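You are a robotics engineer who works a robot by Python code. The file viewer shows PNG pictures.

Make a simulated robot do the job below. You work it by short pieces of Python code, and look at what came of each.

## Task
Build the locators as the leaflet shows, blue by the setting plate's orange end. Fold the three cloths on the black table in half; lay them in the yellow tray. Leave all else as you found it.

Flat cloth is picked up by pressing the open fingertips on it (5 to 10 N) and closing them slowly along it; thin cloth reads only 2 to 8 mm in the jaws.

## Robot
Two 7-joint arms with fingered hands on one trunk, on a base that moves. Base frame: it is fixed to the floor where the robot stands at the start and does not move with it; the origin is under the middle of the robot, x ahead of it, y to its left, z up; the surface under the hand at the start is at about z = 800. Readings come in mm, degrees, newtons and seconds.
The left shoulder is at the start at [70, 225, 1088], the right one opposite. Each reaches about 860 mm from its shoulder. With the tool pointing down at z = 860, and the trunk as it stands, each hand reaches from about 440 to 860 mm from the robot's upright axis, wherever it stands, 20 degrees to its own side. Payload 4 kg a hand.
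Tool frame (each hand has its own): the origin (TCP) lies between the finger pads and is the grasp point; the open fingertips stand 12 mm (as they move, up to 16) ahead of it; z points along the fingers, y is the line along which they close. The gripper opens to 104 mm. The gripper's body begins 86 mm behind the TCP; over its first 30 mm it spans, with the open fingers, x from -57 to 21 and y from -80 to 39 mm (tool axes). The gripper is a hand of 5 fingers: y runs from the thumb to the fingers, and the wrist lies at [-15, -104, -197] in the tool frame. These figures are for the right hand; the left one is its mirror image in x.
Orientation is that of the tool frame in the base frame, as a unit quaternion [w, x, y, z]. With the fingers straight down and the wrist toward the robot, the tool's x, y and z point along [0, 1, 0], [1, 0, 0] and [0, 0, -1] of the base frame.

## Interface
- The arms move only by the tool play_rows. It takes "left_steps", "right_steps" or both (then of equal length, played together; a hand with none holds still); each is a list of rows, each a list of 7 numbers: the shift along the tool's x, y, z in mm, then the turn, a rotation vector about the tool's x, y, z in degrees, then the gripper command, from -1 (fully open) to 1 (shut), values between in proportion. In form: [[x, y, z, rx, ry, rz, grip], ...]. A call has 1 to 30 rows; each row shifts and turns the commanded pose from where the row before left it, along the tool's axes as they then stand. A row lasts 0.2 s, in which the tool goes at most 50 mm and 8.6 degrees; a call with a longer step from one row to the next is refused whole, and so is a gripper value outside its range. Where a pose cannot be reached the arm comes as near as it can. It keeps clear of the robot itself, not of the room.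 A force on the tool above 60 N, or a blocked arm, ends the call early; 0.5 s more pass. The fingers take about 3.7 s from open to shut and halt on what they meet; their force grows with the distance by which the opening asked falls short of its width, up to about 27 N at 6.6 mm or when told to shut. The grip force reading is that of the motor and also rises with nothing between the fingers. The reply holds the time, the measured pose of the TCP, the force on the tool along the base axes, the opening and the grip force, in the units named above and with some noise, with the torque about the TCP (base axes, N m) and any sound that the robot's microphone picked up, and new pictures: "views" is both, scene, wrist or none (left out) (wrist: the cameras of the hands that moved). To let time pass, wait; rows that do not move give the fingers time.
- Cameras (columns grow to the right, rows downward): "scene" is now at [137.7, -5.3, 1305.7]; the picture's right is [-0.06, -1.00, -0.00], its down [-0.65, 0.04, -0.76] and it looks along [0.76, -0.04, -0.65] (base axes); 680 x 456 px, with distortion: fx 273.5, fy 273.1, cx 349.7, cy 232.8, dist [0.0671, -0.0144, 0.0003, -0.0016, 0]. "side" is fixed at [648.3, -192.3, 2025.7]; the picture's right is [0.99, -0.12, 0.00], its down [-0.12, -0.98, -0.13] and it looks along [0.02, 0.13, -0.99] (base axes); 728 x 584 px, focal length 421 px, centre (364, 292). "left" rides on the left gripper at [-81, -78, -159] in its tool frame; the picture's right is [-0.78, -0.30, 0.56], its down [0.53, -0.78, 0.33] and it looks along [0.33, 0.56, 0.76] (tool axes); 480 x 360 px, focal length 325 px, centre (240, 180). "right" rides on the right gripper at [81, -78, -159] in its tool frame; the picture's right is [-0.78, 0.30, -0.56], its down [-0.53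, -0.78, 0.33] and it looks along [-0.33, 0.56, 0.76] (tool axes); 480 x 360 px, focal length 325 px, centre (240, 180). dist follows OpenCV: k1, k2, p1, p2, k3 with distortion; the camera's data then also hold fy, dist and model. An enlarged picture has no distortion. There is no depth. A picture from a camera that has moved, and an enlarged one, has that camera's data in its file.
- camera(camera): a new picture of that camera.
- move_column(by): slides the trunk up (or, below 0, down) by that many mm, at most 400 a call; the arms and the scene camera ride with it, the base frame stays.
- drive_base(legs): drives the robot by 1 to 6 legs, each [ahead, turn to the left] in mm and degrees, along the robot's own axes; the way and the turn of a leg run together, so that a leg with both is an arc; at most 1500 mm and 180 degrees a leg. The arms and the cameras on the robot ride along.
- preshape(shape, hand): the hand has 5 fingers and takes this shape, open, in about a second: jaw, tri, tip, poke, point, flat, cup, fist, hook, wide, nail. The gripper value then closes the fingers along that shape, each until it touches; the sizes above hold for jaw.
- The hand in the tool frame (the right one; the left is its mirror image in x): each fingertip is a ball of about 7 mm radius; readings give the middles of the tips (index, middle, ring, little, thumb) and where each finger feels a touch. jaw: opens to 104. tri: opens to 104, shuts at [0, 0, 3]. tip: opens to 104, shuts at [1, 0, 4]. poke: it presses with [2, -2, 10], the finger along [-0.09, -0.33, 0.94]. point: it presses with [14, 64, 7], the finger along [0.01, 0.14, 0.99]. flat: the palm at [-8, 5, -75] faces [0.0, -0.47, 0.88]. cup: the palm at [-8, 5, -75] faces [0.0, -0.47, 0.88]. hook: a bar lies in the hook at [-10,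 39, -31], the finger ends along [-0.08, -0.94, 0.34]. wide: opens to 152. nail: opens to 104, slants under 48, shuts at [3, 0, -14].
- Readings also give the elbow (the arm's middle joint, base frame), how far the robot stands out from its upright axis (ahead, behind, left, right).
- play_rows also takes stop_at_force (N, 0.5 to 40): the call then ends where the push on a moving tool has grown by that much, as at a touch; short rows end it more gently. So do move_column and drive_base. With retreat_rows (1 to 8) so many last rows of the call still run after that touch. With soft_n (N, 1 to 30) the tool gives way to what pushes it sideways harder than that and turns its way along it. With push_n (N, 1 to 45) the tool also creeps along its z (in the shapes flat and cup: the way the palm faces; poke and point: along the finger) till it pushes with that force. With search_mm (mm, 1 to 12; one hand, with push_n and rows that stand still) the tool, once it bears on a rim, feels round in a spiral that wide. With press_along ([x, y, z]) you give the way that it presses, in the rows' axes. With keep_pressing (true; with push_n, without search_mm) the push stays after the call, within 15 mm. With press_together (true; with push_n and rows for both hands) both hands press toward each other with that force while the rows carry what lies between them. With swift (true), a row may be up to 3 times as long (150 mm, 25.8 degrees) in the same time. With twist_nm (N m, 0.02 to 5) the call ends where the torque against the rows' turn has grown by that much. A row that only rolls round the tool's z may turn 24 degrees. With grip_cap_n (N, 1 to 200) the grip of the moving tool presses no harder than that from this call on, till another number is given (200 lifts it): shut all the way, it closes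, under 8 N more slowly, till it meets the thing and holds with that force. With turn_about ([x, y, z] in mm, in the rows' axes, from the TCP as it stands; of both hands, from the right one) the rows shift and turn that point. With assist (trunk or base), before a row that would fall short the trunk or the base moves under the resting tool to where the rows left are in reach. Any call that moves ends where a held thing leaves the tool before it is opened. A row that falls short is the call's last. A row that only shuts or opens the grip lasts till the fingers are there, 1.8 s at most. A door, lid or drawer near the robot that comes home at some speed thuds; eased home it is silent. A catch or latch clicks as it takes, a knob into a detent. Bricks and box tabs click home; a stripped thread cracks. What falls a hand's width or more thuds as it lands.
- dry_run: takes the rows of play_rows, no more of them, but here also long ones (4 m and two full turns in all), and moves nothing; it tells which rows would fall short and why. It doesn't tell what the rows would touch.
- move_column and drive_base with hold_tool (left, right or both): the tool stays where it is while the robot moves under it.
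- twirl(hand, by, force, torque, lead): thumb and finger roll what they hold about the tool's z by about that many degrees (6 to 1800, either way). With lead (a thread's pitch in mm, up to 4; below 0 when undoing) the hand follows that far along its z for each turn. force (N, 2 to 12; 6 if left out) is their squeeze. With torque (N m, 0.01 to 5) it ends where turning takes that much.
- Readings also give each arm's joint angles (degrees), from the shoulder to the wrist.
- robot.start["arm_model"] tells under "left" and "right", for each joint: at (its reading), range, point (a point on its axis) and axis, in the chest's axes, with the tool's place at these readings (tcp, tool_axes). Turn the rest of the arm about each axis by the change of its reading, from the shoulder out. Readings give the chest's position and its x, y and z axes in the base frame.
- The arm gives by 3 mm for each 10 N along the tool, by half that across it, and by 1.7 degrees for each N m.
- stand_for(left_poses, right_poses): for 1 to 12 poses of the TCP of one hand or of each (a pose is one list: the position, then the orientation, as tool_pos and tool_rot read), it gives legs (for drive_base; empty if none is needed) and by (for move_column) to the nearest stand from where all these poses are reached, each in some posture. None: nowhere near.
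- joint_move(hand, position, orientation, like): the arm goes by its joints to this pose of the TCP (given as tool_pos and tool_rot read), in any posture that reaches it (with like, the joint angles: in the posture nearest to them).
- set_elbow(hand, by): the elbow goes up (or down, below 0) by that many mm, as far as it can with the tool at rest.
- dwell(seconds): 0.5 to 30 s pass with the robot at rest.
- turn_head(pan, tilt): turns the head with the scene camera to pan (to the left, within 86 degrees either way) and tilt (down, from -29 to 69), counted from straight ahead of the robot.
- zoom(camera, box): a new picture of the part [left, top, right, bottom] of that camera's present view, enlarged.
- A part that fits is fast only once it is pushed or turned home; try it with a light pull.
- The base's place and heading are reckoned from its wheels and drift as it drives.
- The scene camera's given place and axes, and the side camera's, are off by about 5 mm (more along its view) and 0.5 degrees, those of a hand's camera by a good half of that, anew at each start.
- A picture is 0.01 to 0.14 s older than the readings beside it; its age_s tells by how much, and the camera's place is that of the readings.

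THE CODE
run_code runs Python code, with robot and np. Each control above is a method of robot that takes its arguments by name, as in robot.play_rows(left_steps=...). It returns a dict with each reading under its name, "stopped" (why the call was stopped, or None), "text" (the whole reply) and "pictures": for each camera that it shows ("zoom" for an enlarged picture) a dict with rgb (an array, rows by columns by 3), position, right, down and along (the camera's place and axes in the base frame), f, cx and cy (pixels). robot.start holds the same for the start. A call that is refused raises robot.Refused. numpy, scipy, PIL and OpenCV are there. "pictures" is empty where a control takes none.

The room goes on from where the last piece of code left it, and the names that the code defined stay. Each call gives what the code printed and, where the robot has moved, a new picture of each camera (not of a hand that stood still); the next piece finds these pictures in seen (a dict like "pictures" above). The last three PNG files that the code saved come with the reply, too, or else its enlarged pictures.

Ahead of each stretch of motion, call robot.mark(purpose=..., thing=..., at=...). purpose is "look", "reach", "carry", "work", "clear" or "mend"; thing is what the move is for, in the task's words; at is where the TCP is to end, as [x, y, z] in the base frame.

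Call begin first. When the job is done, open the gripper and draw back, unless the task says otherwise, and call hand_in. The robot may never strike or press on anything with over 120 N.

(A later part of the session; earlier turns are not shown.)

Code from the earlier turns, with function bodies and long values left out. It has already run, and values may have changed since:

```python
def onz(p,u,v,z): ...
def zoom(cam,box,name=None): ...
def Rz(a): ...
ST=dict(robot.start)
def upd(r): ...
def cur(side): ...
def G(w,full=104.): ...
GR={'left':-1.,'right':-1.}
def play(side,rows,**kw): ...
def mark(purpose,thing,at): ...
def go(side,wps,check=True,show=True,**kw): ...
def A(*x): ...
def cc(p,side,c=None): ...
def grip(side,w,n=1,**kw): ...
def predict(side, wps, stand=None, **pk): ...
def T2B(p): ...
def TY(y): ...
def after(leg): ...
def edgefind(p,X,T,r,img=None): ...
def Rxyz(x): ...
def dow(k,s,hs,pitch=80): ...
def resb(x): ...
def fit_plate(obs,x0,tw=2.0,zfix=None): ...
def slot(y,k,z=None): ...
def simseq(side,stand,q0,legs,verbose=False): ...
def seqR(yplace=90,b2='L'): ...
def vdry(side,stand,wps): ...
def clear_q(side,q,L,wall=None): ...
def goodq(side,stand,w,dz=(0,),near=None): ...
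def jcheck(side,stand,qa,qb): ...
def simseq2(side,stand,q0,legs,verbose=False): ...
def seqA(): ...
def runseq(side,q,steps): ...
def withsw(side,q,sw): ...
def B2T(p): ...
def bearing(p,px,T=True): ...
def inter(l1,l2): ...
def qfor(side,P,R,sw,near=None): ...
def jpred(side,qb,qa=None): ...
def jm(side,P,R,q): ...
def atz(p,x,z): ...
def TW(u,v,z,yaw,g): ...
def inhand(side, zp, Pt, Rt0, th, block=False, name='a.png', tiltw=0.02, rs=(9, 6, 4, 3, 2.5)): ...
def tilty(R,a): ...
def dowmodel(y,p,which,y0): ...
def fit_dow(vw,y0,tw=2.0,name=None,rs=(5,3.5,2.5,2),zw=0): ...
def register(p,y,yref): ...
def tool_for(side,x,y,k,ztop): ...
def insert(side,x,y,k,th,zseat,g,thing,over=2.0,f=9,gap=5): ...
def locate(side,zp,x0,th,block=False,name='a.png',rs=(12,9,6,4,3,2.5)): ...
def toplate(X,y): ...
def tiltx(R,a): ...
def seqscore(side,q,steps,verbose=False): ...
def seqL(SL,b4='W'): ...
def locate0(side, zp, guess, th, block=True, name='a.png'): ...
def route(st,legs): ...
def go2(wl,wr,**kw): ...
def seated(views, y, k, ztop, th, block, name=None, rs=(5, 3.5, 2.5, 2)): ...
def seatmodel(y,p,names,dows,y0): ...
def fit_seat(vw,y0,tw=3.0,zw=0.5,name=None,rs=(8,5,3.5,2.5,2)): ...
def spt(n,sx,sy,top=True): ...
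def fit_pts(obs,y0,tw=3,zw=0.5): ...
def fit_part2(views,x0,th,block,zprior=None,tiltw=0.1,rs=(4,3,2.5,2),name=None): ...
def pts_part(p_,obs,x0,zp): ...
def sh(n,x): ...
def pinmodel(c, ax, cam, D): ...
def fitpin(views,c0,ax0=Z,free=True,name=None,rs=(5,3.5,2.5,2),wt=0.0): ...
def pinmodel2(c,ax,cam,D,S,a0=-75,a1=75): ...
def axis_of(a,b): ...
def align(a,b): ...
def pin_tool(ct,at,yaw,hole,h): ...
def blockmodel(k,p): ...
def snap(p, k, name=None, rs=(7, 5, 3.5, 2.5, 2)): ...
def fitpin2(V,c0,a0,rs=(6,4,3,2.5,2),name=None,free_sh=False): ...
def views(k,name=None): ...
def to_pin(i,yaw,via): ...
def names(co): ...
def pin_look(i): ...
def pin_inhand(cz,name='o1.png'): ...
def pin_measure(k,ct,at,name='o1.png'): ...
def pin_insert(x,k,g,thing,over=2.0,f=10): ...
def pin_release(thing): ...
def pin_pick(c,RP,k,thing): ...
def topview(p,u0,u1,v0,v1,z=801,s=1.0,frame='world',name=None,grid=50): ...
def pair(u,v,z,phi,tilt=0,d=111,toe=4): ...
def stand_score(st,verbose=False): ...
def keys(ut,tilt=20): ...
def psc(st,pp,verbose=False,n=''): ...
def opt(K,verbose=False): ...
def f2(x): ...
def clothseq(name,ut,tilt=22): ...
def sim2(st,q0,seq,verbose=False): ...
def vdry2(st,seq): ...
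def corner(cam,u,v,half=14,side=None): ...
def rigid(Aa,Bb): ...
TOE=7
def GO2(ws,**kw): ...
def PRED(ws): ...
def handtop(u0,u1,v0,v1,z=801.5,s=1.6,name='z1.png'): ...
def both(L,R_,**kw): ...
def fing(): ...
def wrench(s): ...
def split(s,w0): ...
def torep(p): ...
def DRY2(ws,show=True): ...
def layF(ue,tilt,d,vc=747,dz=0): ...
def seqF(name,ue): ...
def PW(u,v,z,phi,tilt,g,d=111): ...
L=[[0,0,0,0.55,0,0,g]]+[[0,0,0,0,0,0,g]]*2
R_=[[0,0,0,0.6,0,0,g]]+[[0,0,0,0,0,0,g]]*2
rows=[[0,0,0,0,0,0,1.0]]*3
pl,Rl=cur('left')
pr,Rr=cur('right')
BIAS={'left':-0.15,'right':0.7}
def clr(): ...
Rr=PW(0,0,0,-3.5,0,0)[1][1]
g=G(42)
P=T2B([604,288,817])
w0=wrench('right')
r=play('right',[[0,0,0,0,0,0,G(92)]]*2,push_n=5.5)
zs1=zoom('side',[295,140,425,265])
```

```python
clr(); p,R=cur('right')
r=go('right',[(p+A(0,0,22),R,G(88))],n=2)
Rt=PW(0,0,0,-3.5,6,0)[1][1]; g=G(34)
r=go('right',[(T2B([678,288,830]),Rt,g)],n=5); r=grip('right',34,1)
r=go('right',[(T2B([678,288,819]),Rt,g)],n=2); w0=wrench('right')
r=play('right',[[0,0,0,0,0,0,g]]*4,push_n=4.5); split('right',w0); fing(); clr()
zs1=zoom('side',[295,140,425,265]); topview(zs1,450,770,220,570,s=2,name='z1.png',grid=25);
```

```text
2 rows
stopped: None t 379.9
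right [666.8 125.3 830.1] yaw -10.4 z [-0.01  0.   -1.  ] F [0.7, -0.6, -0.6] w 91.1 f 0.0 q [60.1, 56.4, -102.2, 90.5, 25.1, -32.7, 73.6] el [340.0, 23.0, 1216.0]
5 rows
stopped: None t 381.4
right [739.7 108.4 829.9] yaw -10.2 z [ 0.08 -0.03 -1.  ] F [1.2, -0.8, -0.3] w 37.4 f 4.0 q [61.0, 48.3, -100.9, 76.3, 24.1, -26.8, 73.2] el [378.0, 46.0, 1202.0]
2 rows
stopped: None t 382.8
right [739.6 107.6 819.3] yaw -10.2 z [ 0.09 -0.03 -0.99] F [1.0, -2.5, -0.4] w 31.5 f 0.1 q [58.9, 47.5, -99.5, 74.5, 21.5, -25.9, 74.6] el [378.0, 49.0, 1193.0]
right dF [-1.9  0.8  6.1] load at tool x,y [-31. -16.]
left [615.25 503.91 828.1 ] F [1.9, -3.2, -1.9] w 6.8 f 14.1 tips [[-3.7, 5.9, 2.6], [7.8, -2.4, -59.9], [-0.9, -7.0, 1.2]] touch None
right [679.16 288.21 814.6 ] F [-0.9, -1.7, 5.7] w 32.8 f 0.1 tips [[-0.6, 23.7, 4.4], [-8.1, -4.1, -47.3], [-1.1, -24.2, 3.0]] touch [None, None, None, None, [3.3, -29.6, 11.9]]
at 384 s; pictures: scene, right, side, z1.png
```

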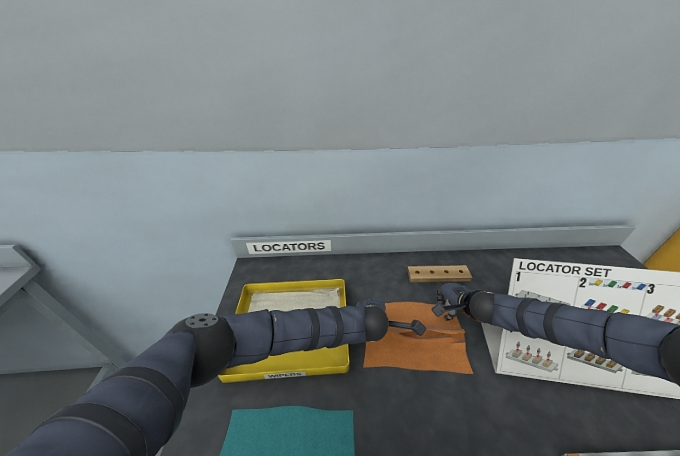

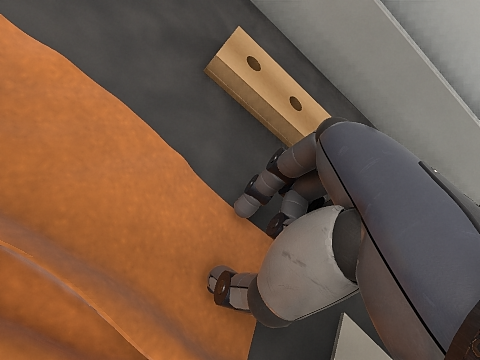

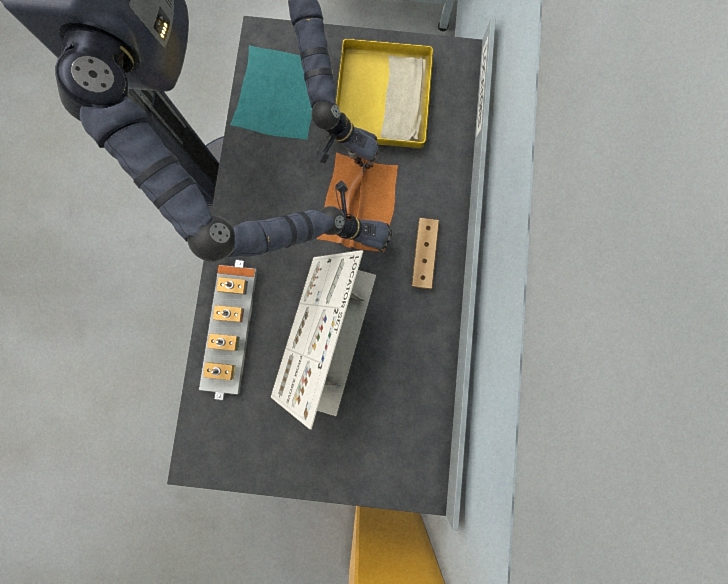

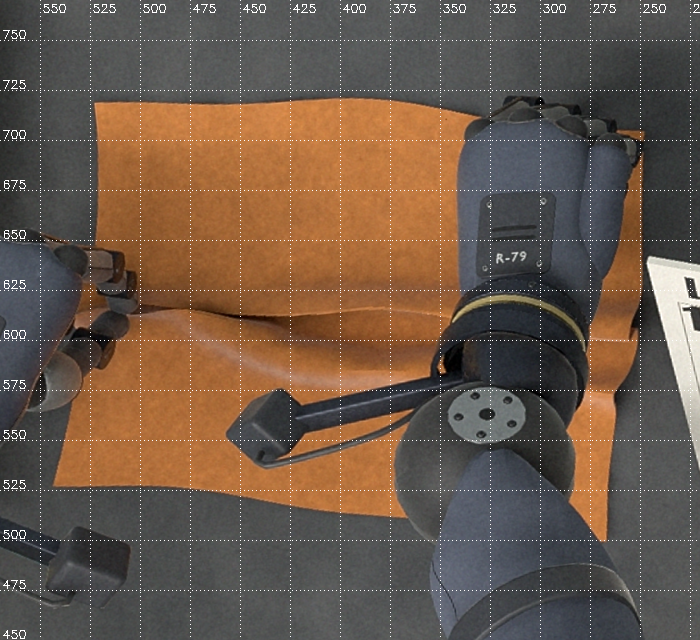

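```python
p,R=cur('right'); dU=Rz(TY(-3.5))@A(1,0,0)
cl=predict('right',[(p+44*dU,R,g)])
if cl[:,:2].min()>15:
    rows=[list(map(float,R.T@(dU*5.5)))+[0,0,0,g]]*8
    r=play('right',rows,push_n=4.0); print(r['stopped']); fing(); clr()
    p,R=cur('right'); r=go('right',[(p+A(0,0,18),R,g)],n=2)
    zs1=zoom('side',[295,140,425,265]); topview(zs1,450,770,220,570,s=2,name='z1.png',grid=25);
```

```text
rows 3 hand clr 28 arm clr 25 jointmargin 41 err 0 elbowz 1191 q [  63.   40. -106.   60.   34.  -19.   68.] el [ 418.   75. 1194.]
None
left [615.55 503.98 828.5 ] F [2.0, -2.4, -2.3] w 6.8 f 13.5 tips [[-3.7, 5.9, 2.6], [7.8, -2.4, -59.9], [-0.9, -7.0, 1.2]] touch None
right [721.88 286.06 814.6 ] F [-0.3, -0.6, 2.0] w 32.6 f 0.2 tips [[-0.6, 23.7, 4.4], [-8.1, -4.1, -47.3], [-0.4, -25.2, 3.4]] touch None
2 rows
stopped: None t 386.9
right [780.9  94.8 831.5] yaw -10.2 z [ 0.09 -0.03 -0.99] F [1.2, -1.2, -0.3] w 32.6 f 0.1 q [64.4, 42.1, -104.3, 64.6, 34.0, -21.4, 66.3] el [411.0, 65.0, 1203.0]
at 387 s; pictures: scene, right, side, z1.png
```

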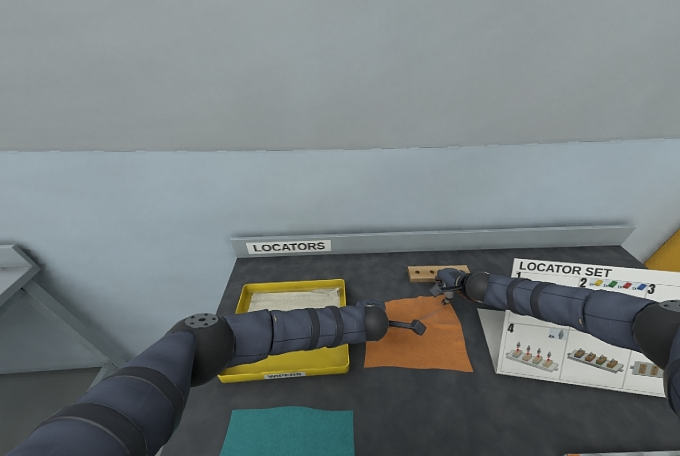

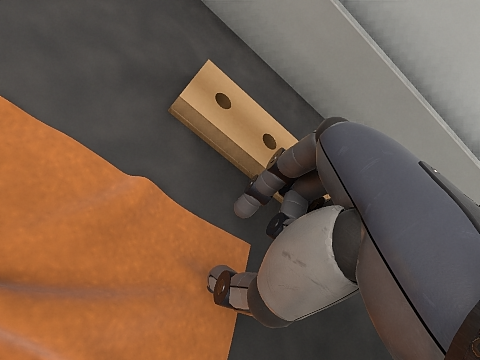

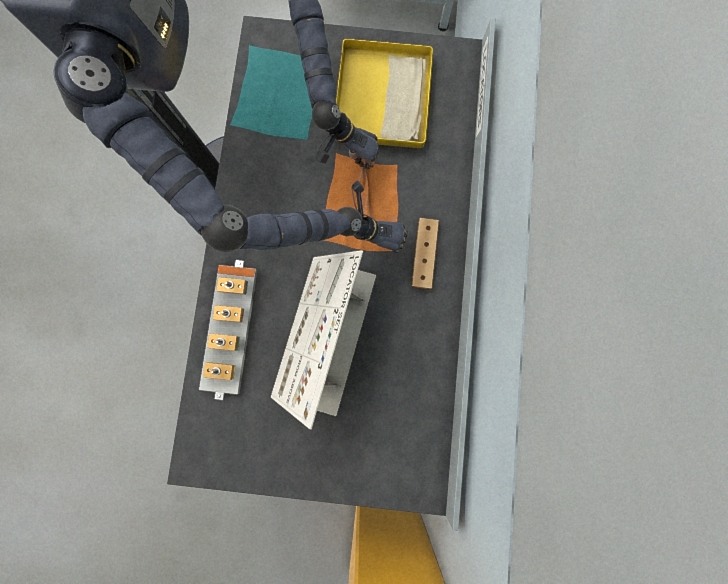

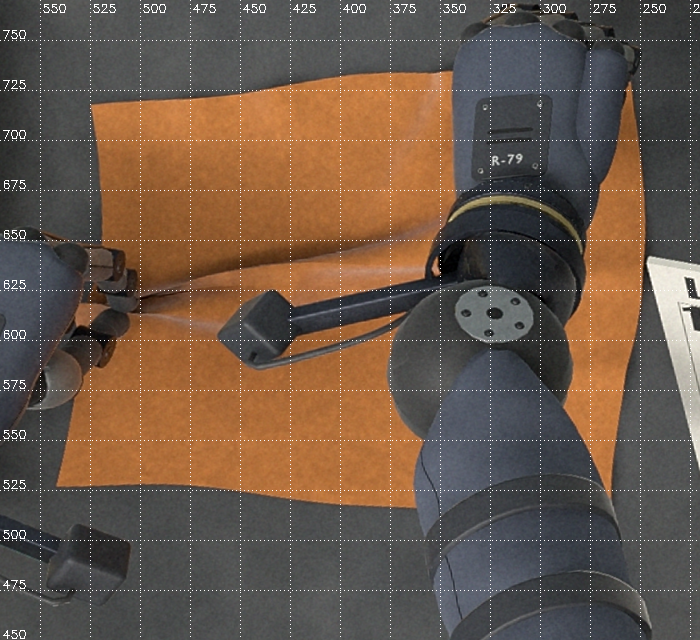

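```python
zsn=zoom('scene',[355,280,495,385],'z2.png'); topview(zsn,470,770,220,570,s=2,frame='rep',name='z1.png',grid=25)
print(B2T(onz(cc(seen['right'],'right'),250,245,801.5)),B2T(corner('scene',473,372)),B2T(corner('scene',363,367)))
```

```text
[743.05 257.62 801.5 ] [500.3  264.13 801.5 ] [521.34 542.18 801.5 ]
at 387 s; pictures: z2.png, z1.png
```

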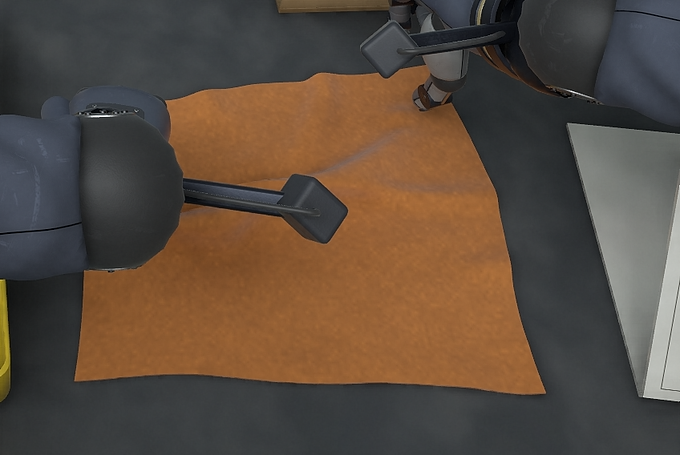

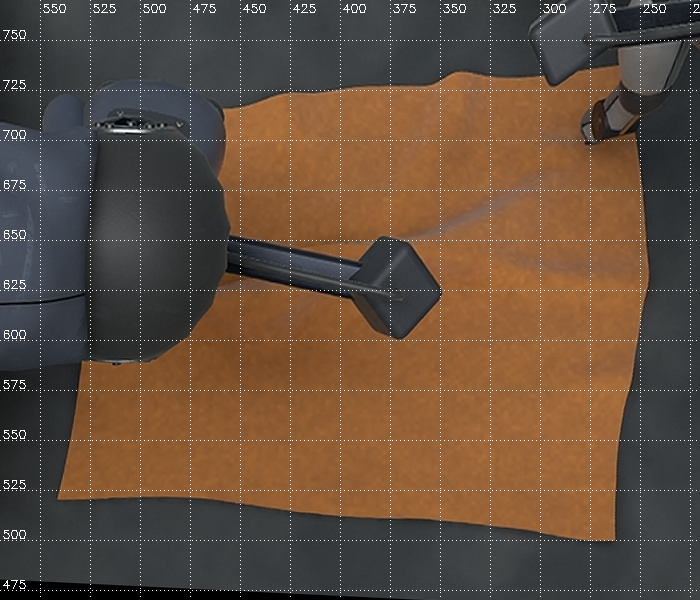

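```python
BIAS['right']=0.2; Rr=PW(0,0,0,-3.5,0,0)[1][1]; g=G(31); P=T2B([615,287,817]); clr()
mark('mend','orange cloth',P-A(0,0,5))
r=go('right',[(P+A(0,0,12)+dU*20,Rr,g),(P,Rr,g)],vmax=26); w0=wrench('right')
r=play('right',[[0,0,0,0,0,0,g]]*5,push_n=5.0); split('right',w0); fing(); clr()
r=play('right',[[0,0,0,0,0,0,1.0]]*3,push_n=4.5,grip_cap_n=16); print(r['stopped']); fing()
zoom('right',[150,170,290,290],'z2.png')
zs1=zoom('side',[295,140,425,265]); topview(zs1,450,770,220,570,s=2,name='z1.png',grid=25);
```

```text
6 rows
stopped: None t 389.0
right [678.2 121.4 816.8] yaw -10.2 z [-0.   -0.01 -1.  ] F [0.9, -1.3, -0.6] w 31.2 f 0.1 q [59.2, 53.9, -102.3, 86.2, 23.8, -30.8, 74.4] el [350.0, 30.0, 1208.0]
right dF [-2.  -0.9  5.7] load at tool x,y [-4. 47.]
left [615.25 503.91 828.5 ] F [2.2, -3.1, -1.3] w 6.8 f 13.8 tips [[-3.7, 5.9, 2.6], [7.8, -2.4, -59.9], [-0.9, -7.0, 1.2]] touch None
right [616.04 286.61 812.4 ] F [-1.1, -2.2, 5.1] w 31.2 f 0.0 tips [[-0.4, 22.3, 3.9], [-8.1, -4.1, -47.3], [-0.3, -24.0, 3.2]] touch None
None
left [615.4  503.74 828.5 ] F [1.5, -3.0, -1.8] w 6.8 f 14.0 tips [[-3.7, 5.9, 2.6], [7.8, -2.4, -59.9], [-0.9, -7.0, 1.2]] touch None
right [615.89 286.37 810.4 ] F [-0.9, -2.0, 4.4] w 7.3 f 16.2 tips [[3.9, 7.0, 1.9], [-6.7, -2.1, -58.9], [-0.6, -2.2, 1.5]] touch None
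at 394 s; pictures: scene, right, side, z2.png, z1.png
```

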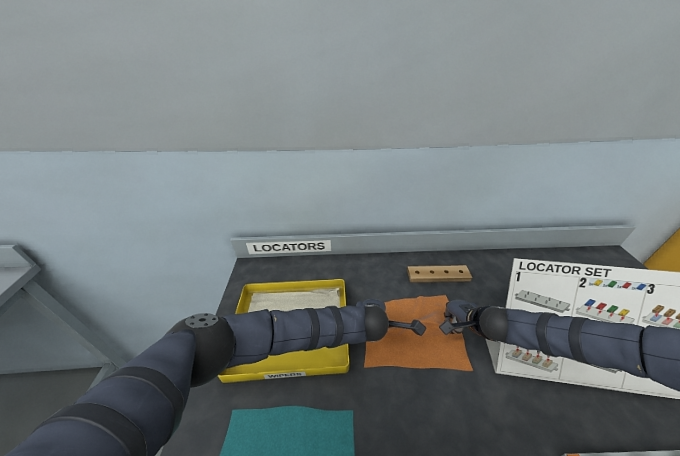

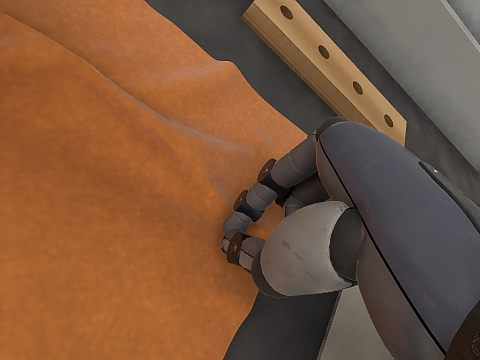

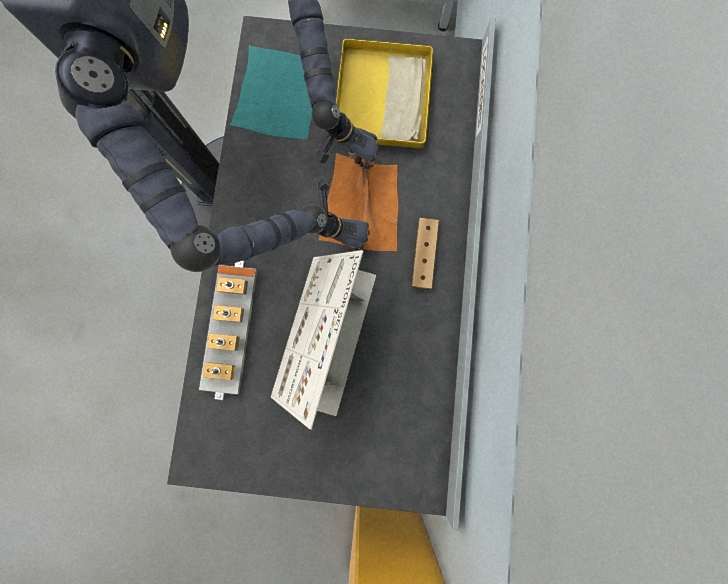

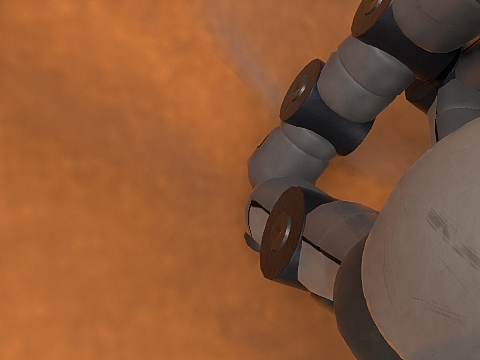

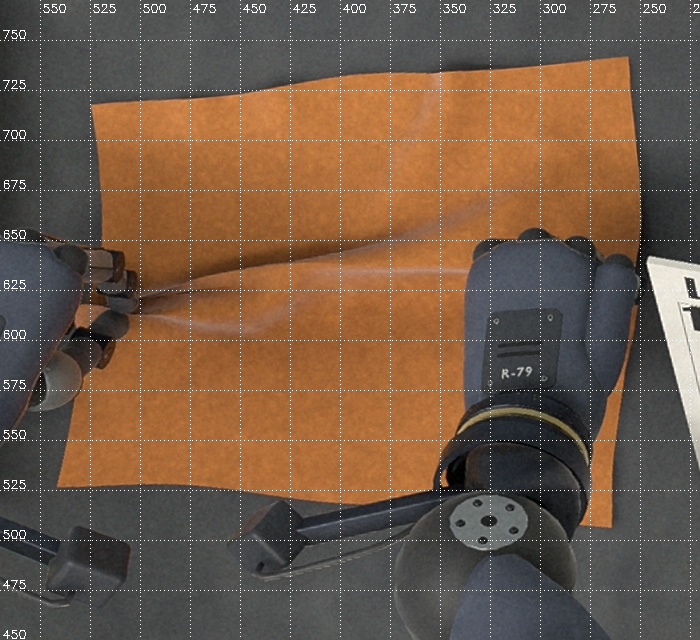

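```python
BIAS['right']=-0.15; Rr=PW(0,0,0,-3.5,0,0)[1][1]; g=G(47); P=T2B([624,288,817]); clr()
p,R=cur('right'); r=go('right',[(p+A(0,0,14),R,1.0)],n=2)
r=go('right',[(P+A(0,0,4),Rr,g)],n=2); r=grip('right',47,2)
r=go('right',[(P,Rr,g)],n=1); w0=wrench('right')
r=play('right',[[0,0,0,0,0,0,g]]*5,push_n=7.5); split('right',w0); fing(); clr()
r=play('right',[[0,0,0,0,0,0,1.0]]*3,push_n=7.5,grip_cap_n=17); print(r['stopped']); fing()
zoom('right',[150,170,290,290],'z2.png')
zs1=zoom('side',[295,140,425,265]); topview(zs1,450,770,220,570,s=2,name='z1.png',grid=25);
```

```text
2 rows
stopped: stopped in row 2 (right hand): the held thing left the tool; the commanded pose is now the measured one t 394.3
right [678.2 121.1 822.3] yaw -10.2 z [-0.   -0.01 -1.  ] F [0.5, -0.7, 0.5] w 1.8 f 0.0 q [59.5, 54.4, -102.0, 87.0, 24.7, -31.3, 73.4] el [348.0, 28.0, 1210.0]
2 rows
stopped: None t 395.2
right [686.9 120.6 820.5] yaw -10.2 z [-0.   -0.01 -1.  ] F [0.7, -1.0, 0.1] w 41.8 f 0.1 q [60.0, 53.1, -102.2, 85.0, 26.1, -30.7, 72.4] el [355.0, 32.0, 1208.0]
1 rows
stopped: None t 396.2
right [685.9 120.9 817.2] yaw -10.1 z [ 0.  0. -1.] F [0.8, -0.9, 0.5] w 46.2 f 0.1 q [59.4, 53.1, -101.9, 84.5, 25.8, -29.8, 72.7] el [354.0, 32.0, 1206.0]
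right dF [-1.4  0.6  7.2] load at tool x,y [21.  0.]
left [615.06 504.27 828.6 ] F [1.2, -2.8, -2.0] w 6.8 f 14.4 tips [[-3.7, 5.9, 2.6], [7.8, -2.4, -59.9], [-0.9, -7.0, 1.2]] touch None
right [624.27 288.31 812.1 ] F [-0.6, -0.3, 7.7] w 46.6 f 0.0 tips [[0.4, 29.8, 4.4], [-8.7, -4.2, -47.1], [-1.1, -33.1, 2.7]] touch [[2.8, 31.9, 12.7], None, None, None, None]
stopped in row 3 (right hand): the held thing left the tool; the commanded pose is now the measured one
left [615.37 503.83 828.6 ] F [1.6, -3.1, -2.1] w 6.8 f 14.0 tips [[-3.7, 5.9, 2.6], [7.8, -2.4, -59.9], [-0.9, -7.0, 1.2]] touch None
right [622.8  288.88 811.4 ] F [-1.6, 0.8, 4.2] w 0.0 f 17.1 tips [[3.9, -10.6, -1.2], [-8.2, -3.7, -51.8], [-2.1, -15.7, 2.1]] touch None
at 401 s; pictures: scene, right, side, z2.png, z1.png
```

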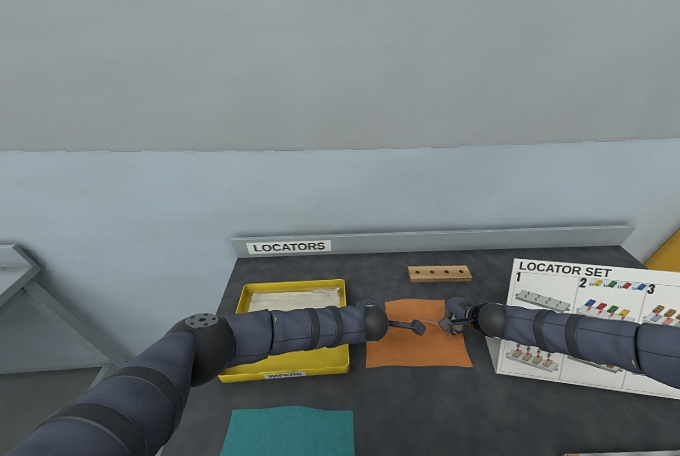

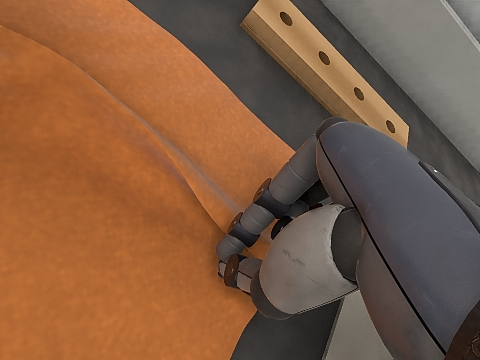

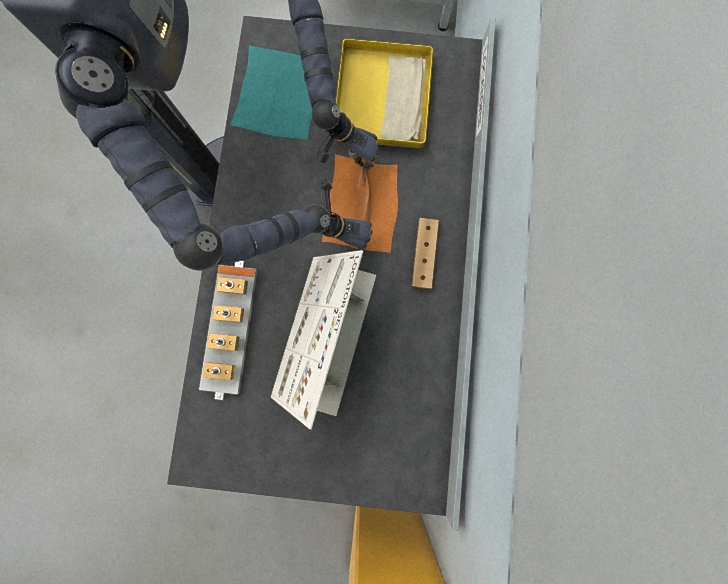

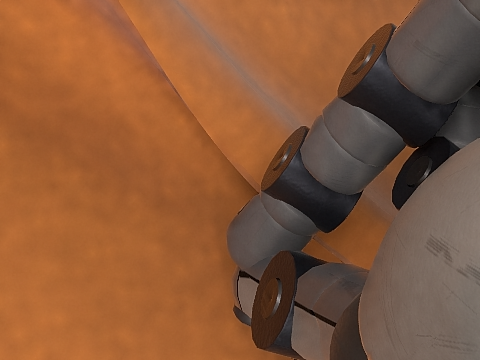

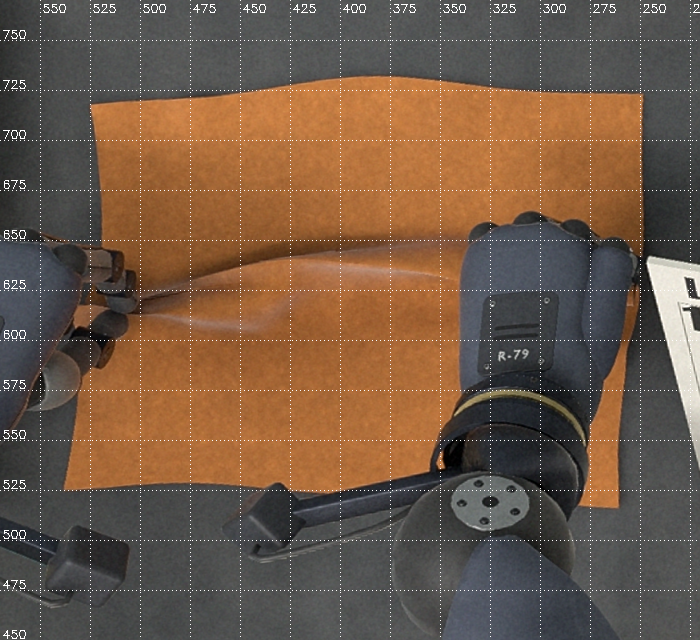

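```python
clr(); pl,Rl=cur('left'); pr,Rr_=cur('right')
r=go2([(pl+A(0,0,32),Rl,1.0)],[(pr+A(0,0,22),Rr_,G(30))],vmax=8); fing()
r=grip('right',30,1)
zoom('right',[100,130,340,330],'z2.png'); zoom('left',[170,130,410,330],'z3.png')
zs1=zoom('side',[295,140,425,265]); topview(zs1,450,770,220,570,s=2,name='z1.png',grid=25);
```

```text
6 rows
stopped: None t 402.8
left [729.8 332.5 859.7] yaw -24.4 z [-0.  0. -1.] F [0.8, -2.7, -0.9] w 6.8 f 14.0 q [62.4, 1.4, -100.4, 70.7, 27.8, -60.2, 80.7] el [616.0, 680.0, 1163.0]
right [686.3 120.9 832.2] yaw -10.2 z [ 0.    0.01 -1.  ] F [0.4, -0.2, 0.1] w 27.5 f 0.1 q [60.7, 54.5, -101.5, 87.0, 27.9, -31.3, 70.9] el [350.0, 28.0, 1214.0]
left [615.84 504.05 859.7 ] F [0.8, -2.7, -0.9] w 6.8 f 14.0 tips [[-3.7, 5.9, 2.6], [7.8, -2.4, -59.9], [-0.9, -7.0, 1.2]] touch None
right [623.69 288.17 832.2 ] F [0.4, -0.2, 0.1] w 27.5 f 0.1 tips [[1.2, 20.8, 4.1], [-8.8, -3.6, -46.8], [0.0, -22.8, 3.0]] touch None
at 403 s; pictures: scene, right, left, side, z2.png, z3.png, z1.png
```

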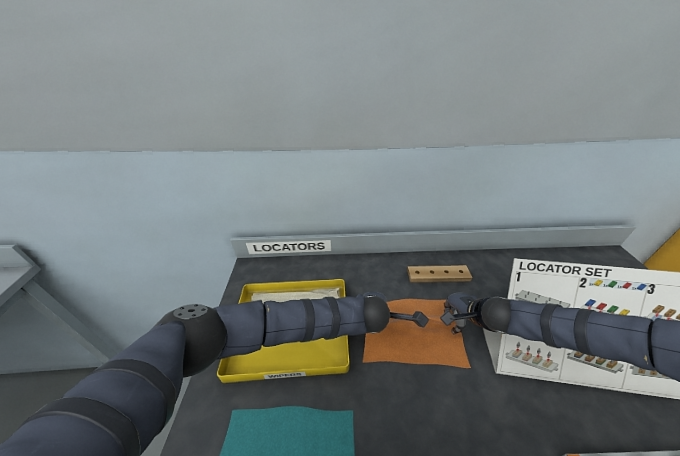

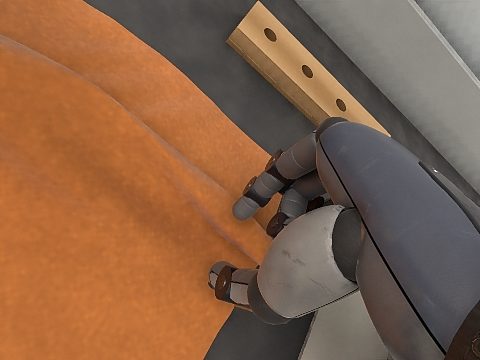

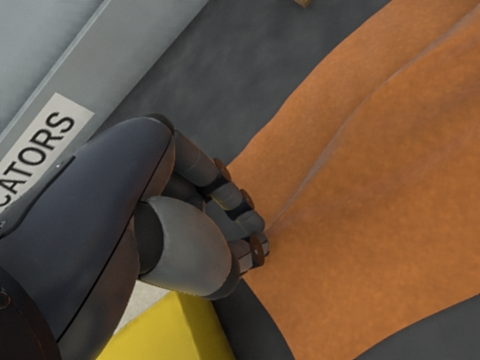

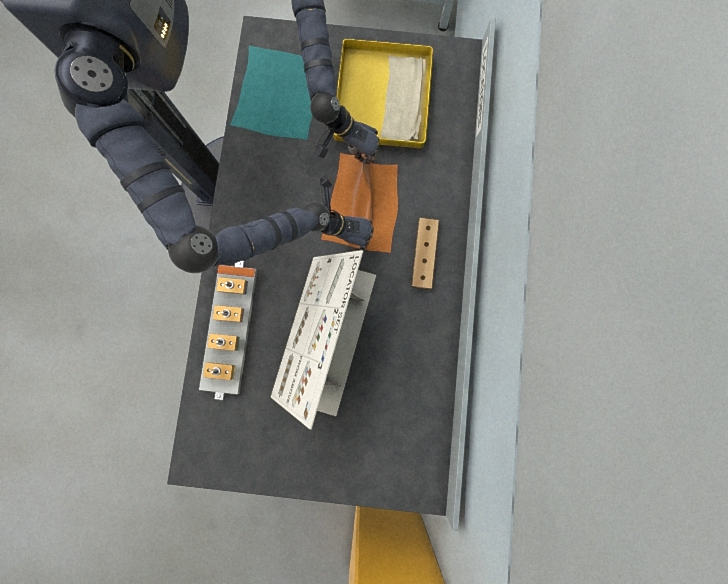

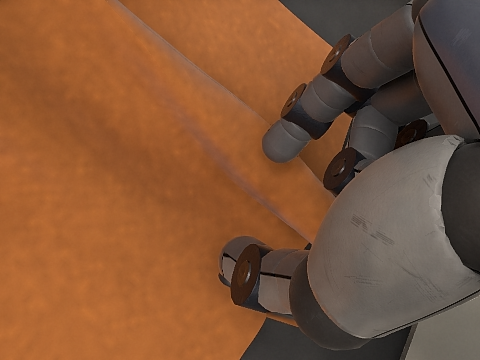

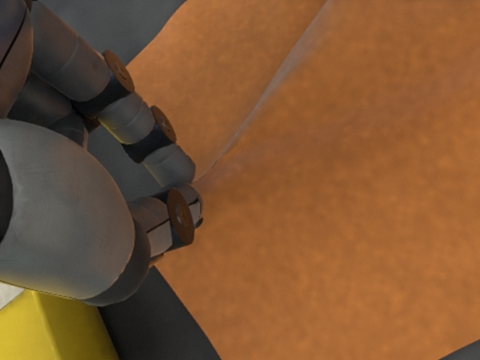

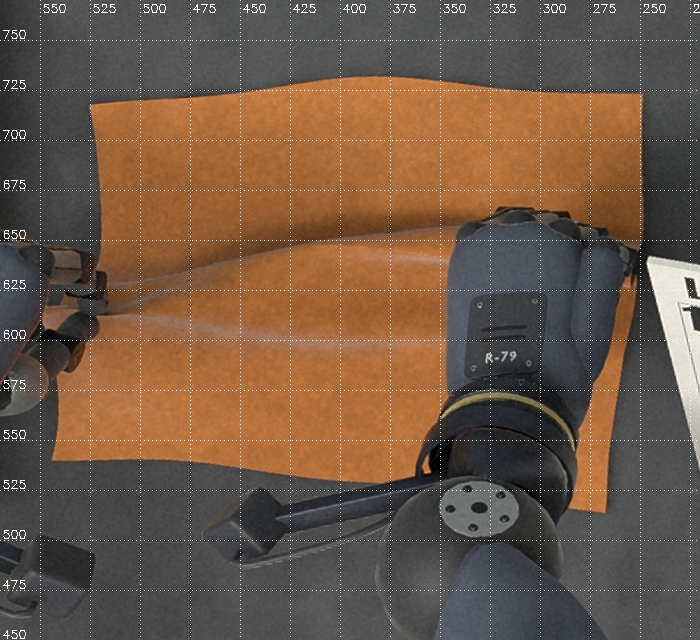

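```python
r=upd(robot.preshape(shape='tri',hand='right')); GR['right']=-1; clr()
BIAS['right']=-0.3; Rr=PW(0,0,0,-3.5,0,0)[1][1]; g=G(50); P=T2B([620,289,817])
r=go('right',[(P+A(0,0,12),Rr,g)],n=2); r=grip('right',50,2)
r=go('right',[(P,Rr,g)],n=2); w0=wrench('right')
r=play('right',[[0,0,0,0,0,0,g]]*5,push_n=7.0); split('right',w0); fing(); clr()
r=play('right',[[0,0,0,0,0,0,1.0]]*3,push_n=7.0,grip_cap_n=22); print(r['stopped']); fing()
zoom('right',[150,170,290,290],'z2.png')
zs1=zoom('side',[295,140,425,265]); topview(zs1,450,770,220,570,s=2,name='z1.png',grid=25);
```

```text
2 rows
stopped: None t 405.6
right [682.5 122.3 829.6] yaw -10.2 z [ 0.    0.01 -1.  ] F [0.6, -0.8, 0.8] w 55.9 f 3.4 q [59.9, 54.8, -101.1, 87.4, 26.7, -31.4, 71.7] el [347.0, 27.0, 1212.0]
2 rows
stopped: None t 407.2
right [682.9 123.1 816.7] yaw -10.2 z [ 0.01 -0.01 -1.  ] F [0.9, -0.5, 0.3] w 49.5 f 0.1 q [57.7, 53.4, -100.1, 85.6, 23.7, -31.0, 73.3] el [349.0, 32.0, 1203.0]
right dF [-0.2 -1.3  5.4] load at tool x,y [-3. -9.]
left [615.3  504.13 859.9 ] F [0.4, -2.8, -0.4] w 6.8 f 14.4 tips [[-3.7, 5.9, 2.6], [7.8, -2.4, -59.9], [-0.9, -7.0, 1.2]] touch None
right [620.47 289.54 812.2 ] F [0.7, -1.8, 5.7] w 50.6 f 0.1 tips [[9.0, 31.6, 3.5], [-8.1, 31.6, 4.4], [-0.9, -33.2, 3.0]] touch None
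None
left [615.69 504.22 860.4 ] F [-0.4, -3.3, -1.3] w 6.8 f 14.3 tips [[-3.7, 5.9, 2.6], [7.8, -2.4, -59.9], [-0.9, -7.0, 1.2]] touch None
right [621.66 290.14 811.  ] F [0.8, -0.8, 8.3] w 5.5 f 21.8 tips [[7.4, 6.3, 1.6], [-9.5, -0.1, 2.9], [3.0, -8.7, 0.0]] touch None
at 412 s; pictures: scene, right, side, z2.png, z1.png
```

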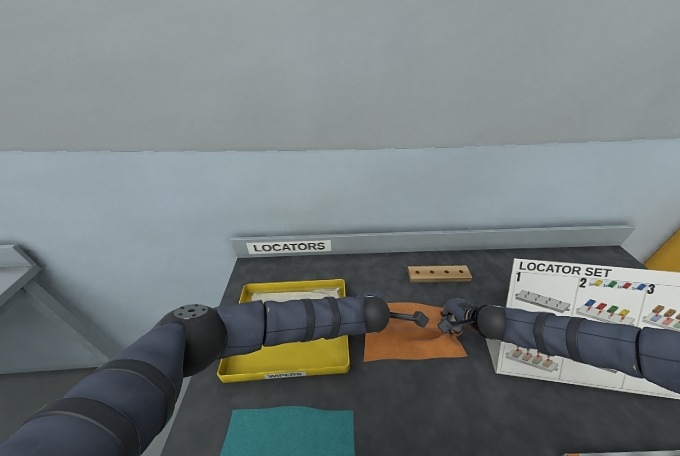

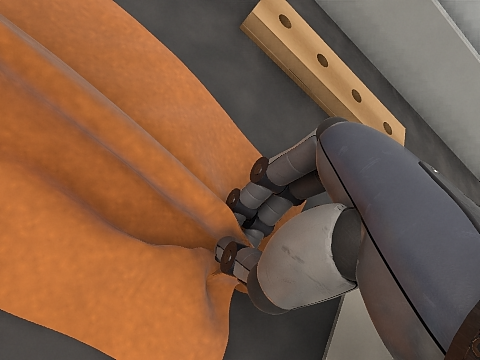

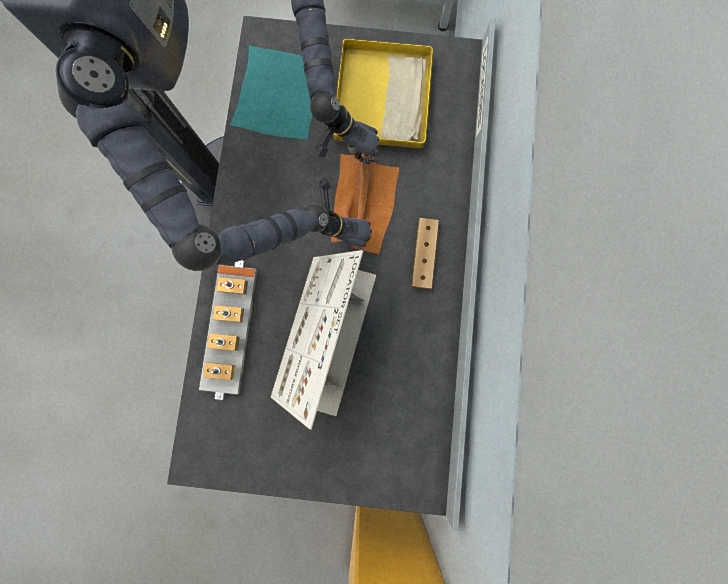

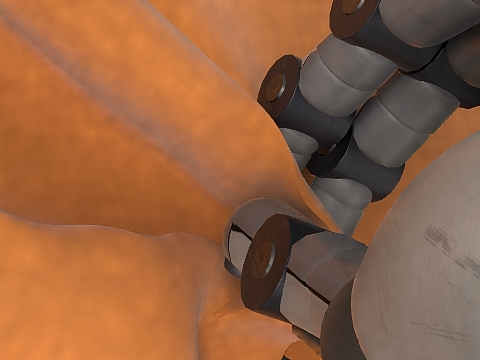

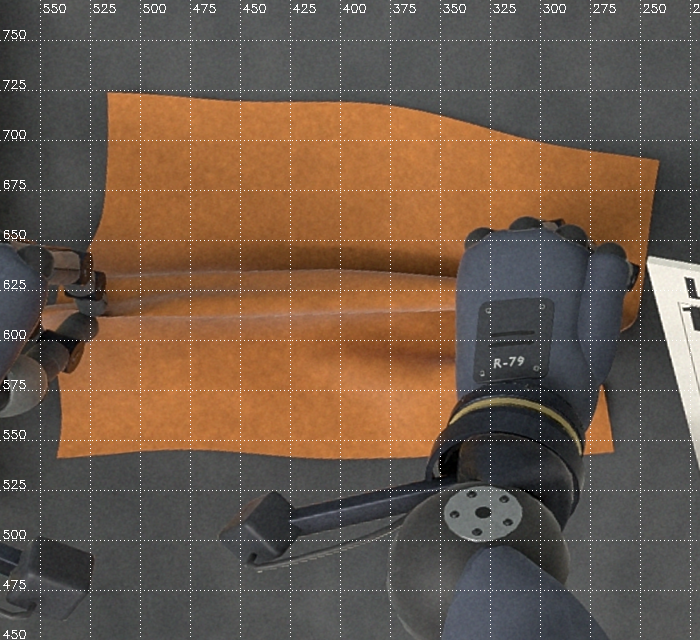

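```python
clr(); p,R=cur('right'); mark('work','orange cloth',p+A(0,0,140))
r=go('right',[(p+A(0,0,12),R,1.0),(p+A(0,0,40)+Rz(TY(0))@A(-6,1,0),R,1.0)],vmax=8,grip_cap_n=13); fing()
zoom('right',[150,150,330,310],'z2.png'); zoom('side',[295,140,425,265],'z1.png');
```

```text
7 rows
stopped: None t 413.5
right [677.2 124.8 846.5] yaw -10.2 z [ 0.01 -0.01 -1.  ] F [1.2, -1.6, 0.4] w 0.9 f 12.7 q [59.5, 57.1, -98.9, 91.9, 25.5, -34.4, 71.4] el [336.0, 22.0, 1217.0]
left [616.18 503.93 860.  ] F [-0.5, -2.5, -1.4] w 6.8 f 14.0 tips [[-3.7, 5.9, 2.6], [7.8, -2.4, -59.9], [-0.9, -7.0, 1.2]] touch None
right [613.92 289.8  846.5 ] F [1.2, -1.6, 0.4] w 0.9 f 12.7 tips [[8.7, 5.0, 3.9], [-12.6, -2.6, 2.9], [1.4, -8.5, 1.0]] touch None
at 414 s; pictures: scene, right, side, z2.png, z1.png
```

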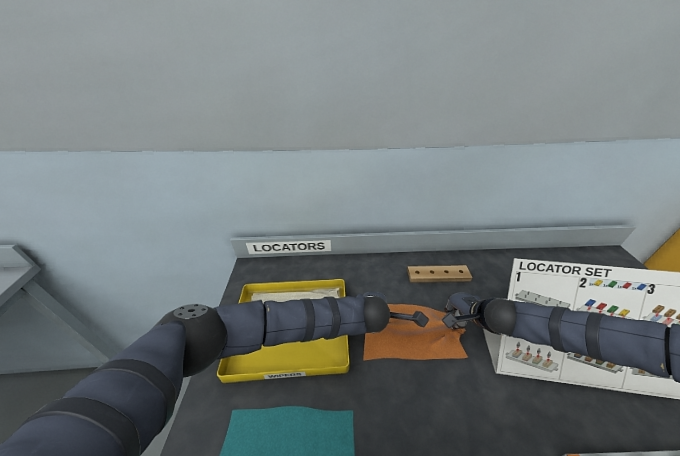

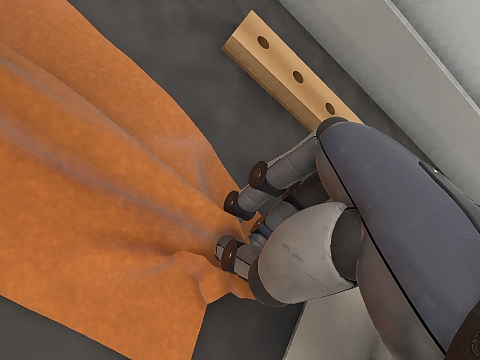

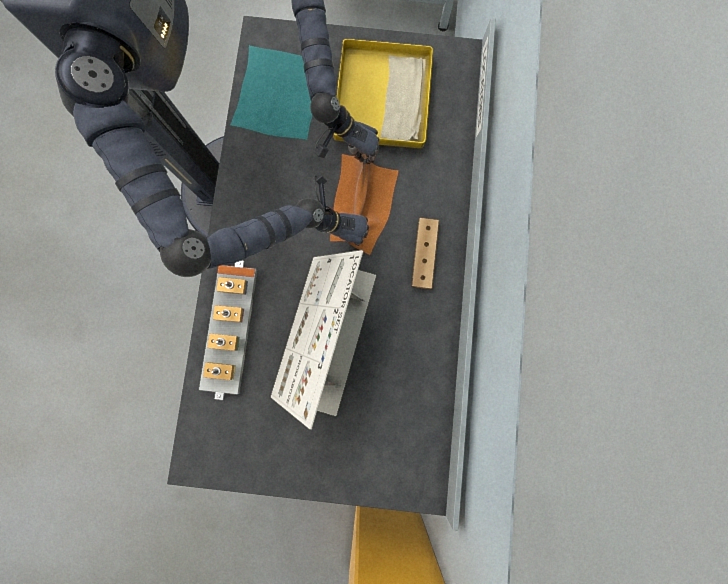

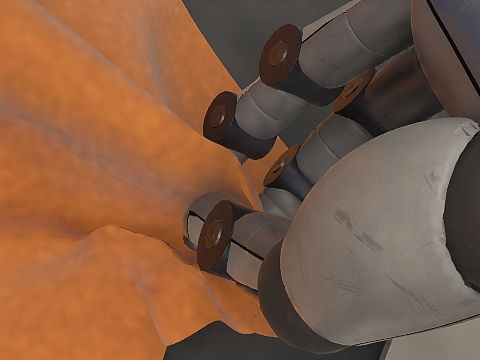

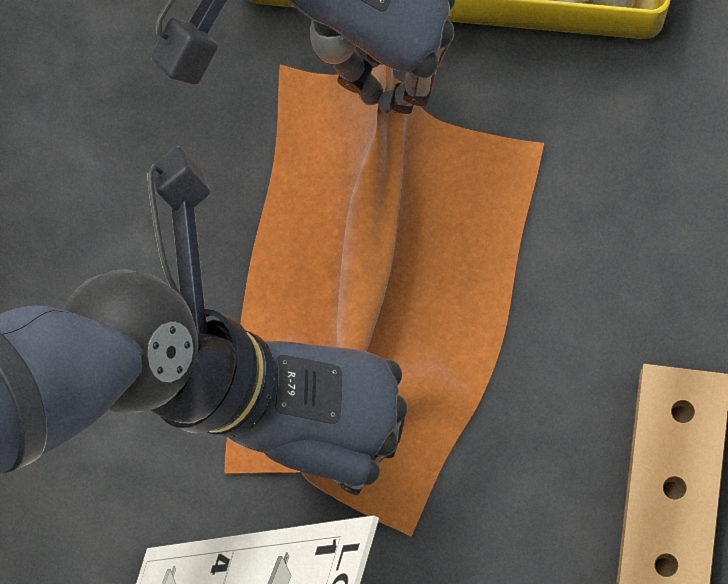

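```python
OFF={'left':A(0,0,0),'right':A(0,0,-22)}
def PW(u,v,z,phi,tilt,g,d=111):
    o=pair(u,v,z,phi,tilt,d,TOE); M=Rz(TY(0))
    return [(T2B(o[s][0]+OFF[s]),tiltx(M@o[s][1],BIAS[s]),g) for s in ('left','right')]
D_=107.5
ws=[(612,402,905,0,1,1.0,D_),(590,425,965,0,5,1.0,D_)]
PRED(ws); r=GO2(ws,vmax=16); fing()
zsn=zoom('scene',[320,250,520,400],'z2.png'); zsd=torep(zoom('side',[295,110,425,255],'z1.png'))
```

```text
rows 4 hand clr 240 arm clr 319 jointmargin 25 err 0 elbowz 1172 q [ 70.  10. -97.  95.  27. -78.  88.] el [ 644.  725. 1205.]
rows 4 hand clr 33 arm clr 96 jointmargin 32 err 0 elbowz 1229 q [ 67.  66. -97. 112.  26. -43.  70.] el [ 301.    1. 1256.]
9 rows
stopped: None t 416.4
left [710.6 366.8 965. ] yaw -20.7 z [ 0.09 -0.02 -1.  ] F [0.2, -3.0, -1.9] w 6.8 f 14.4 q [69.4, 10.3, -96.7, 95.8, 25.9, -78.4, 87.9] el [643.0, 726.0, 1202.0]
right [660.6 157.2 943. ] yaw -6.7 z [ 0.09 -0.02 -1.  ] F [0.8, -0.7, 0.2] w 0.9 f 13.1 q [66.4, 66.2, -97.3, 111.8, 25.7, -43.4, 70.0] el [301.0, 1.0, 1256.0]
left [589.06 532.83 965.  ] F [0.2, -3.0, -1.9] w 6.8 f 14.4 tips [[-3.7, 5.9, 2.6], [7.8, -2.4, -59.9], [-1.2, -5.7, 1.3]] touch None
right [590.12 317.35 943.  ] F [0.8, -0.7, 0.2] w 0.9 f 13.1 tips [[9.8, 6.0, 4.5], [-12.6, -2.6, 2.9], [1.4, -8.5, 1.0]] touch None
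at 417 s; pictures: scene, right, left, side, z2.png, z1.png
```

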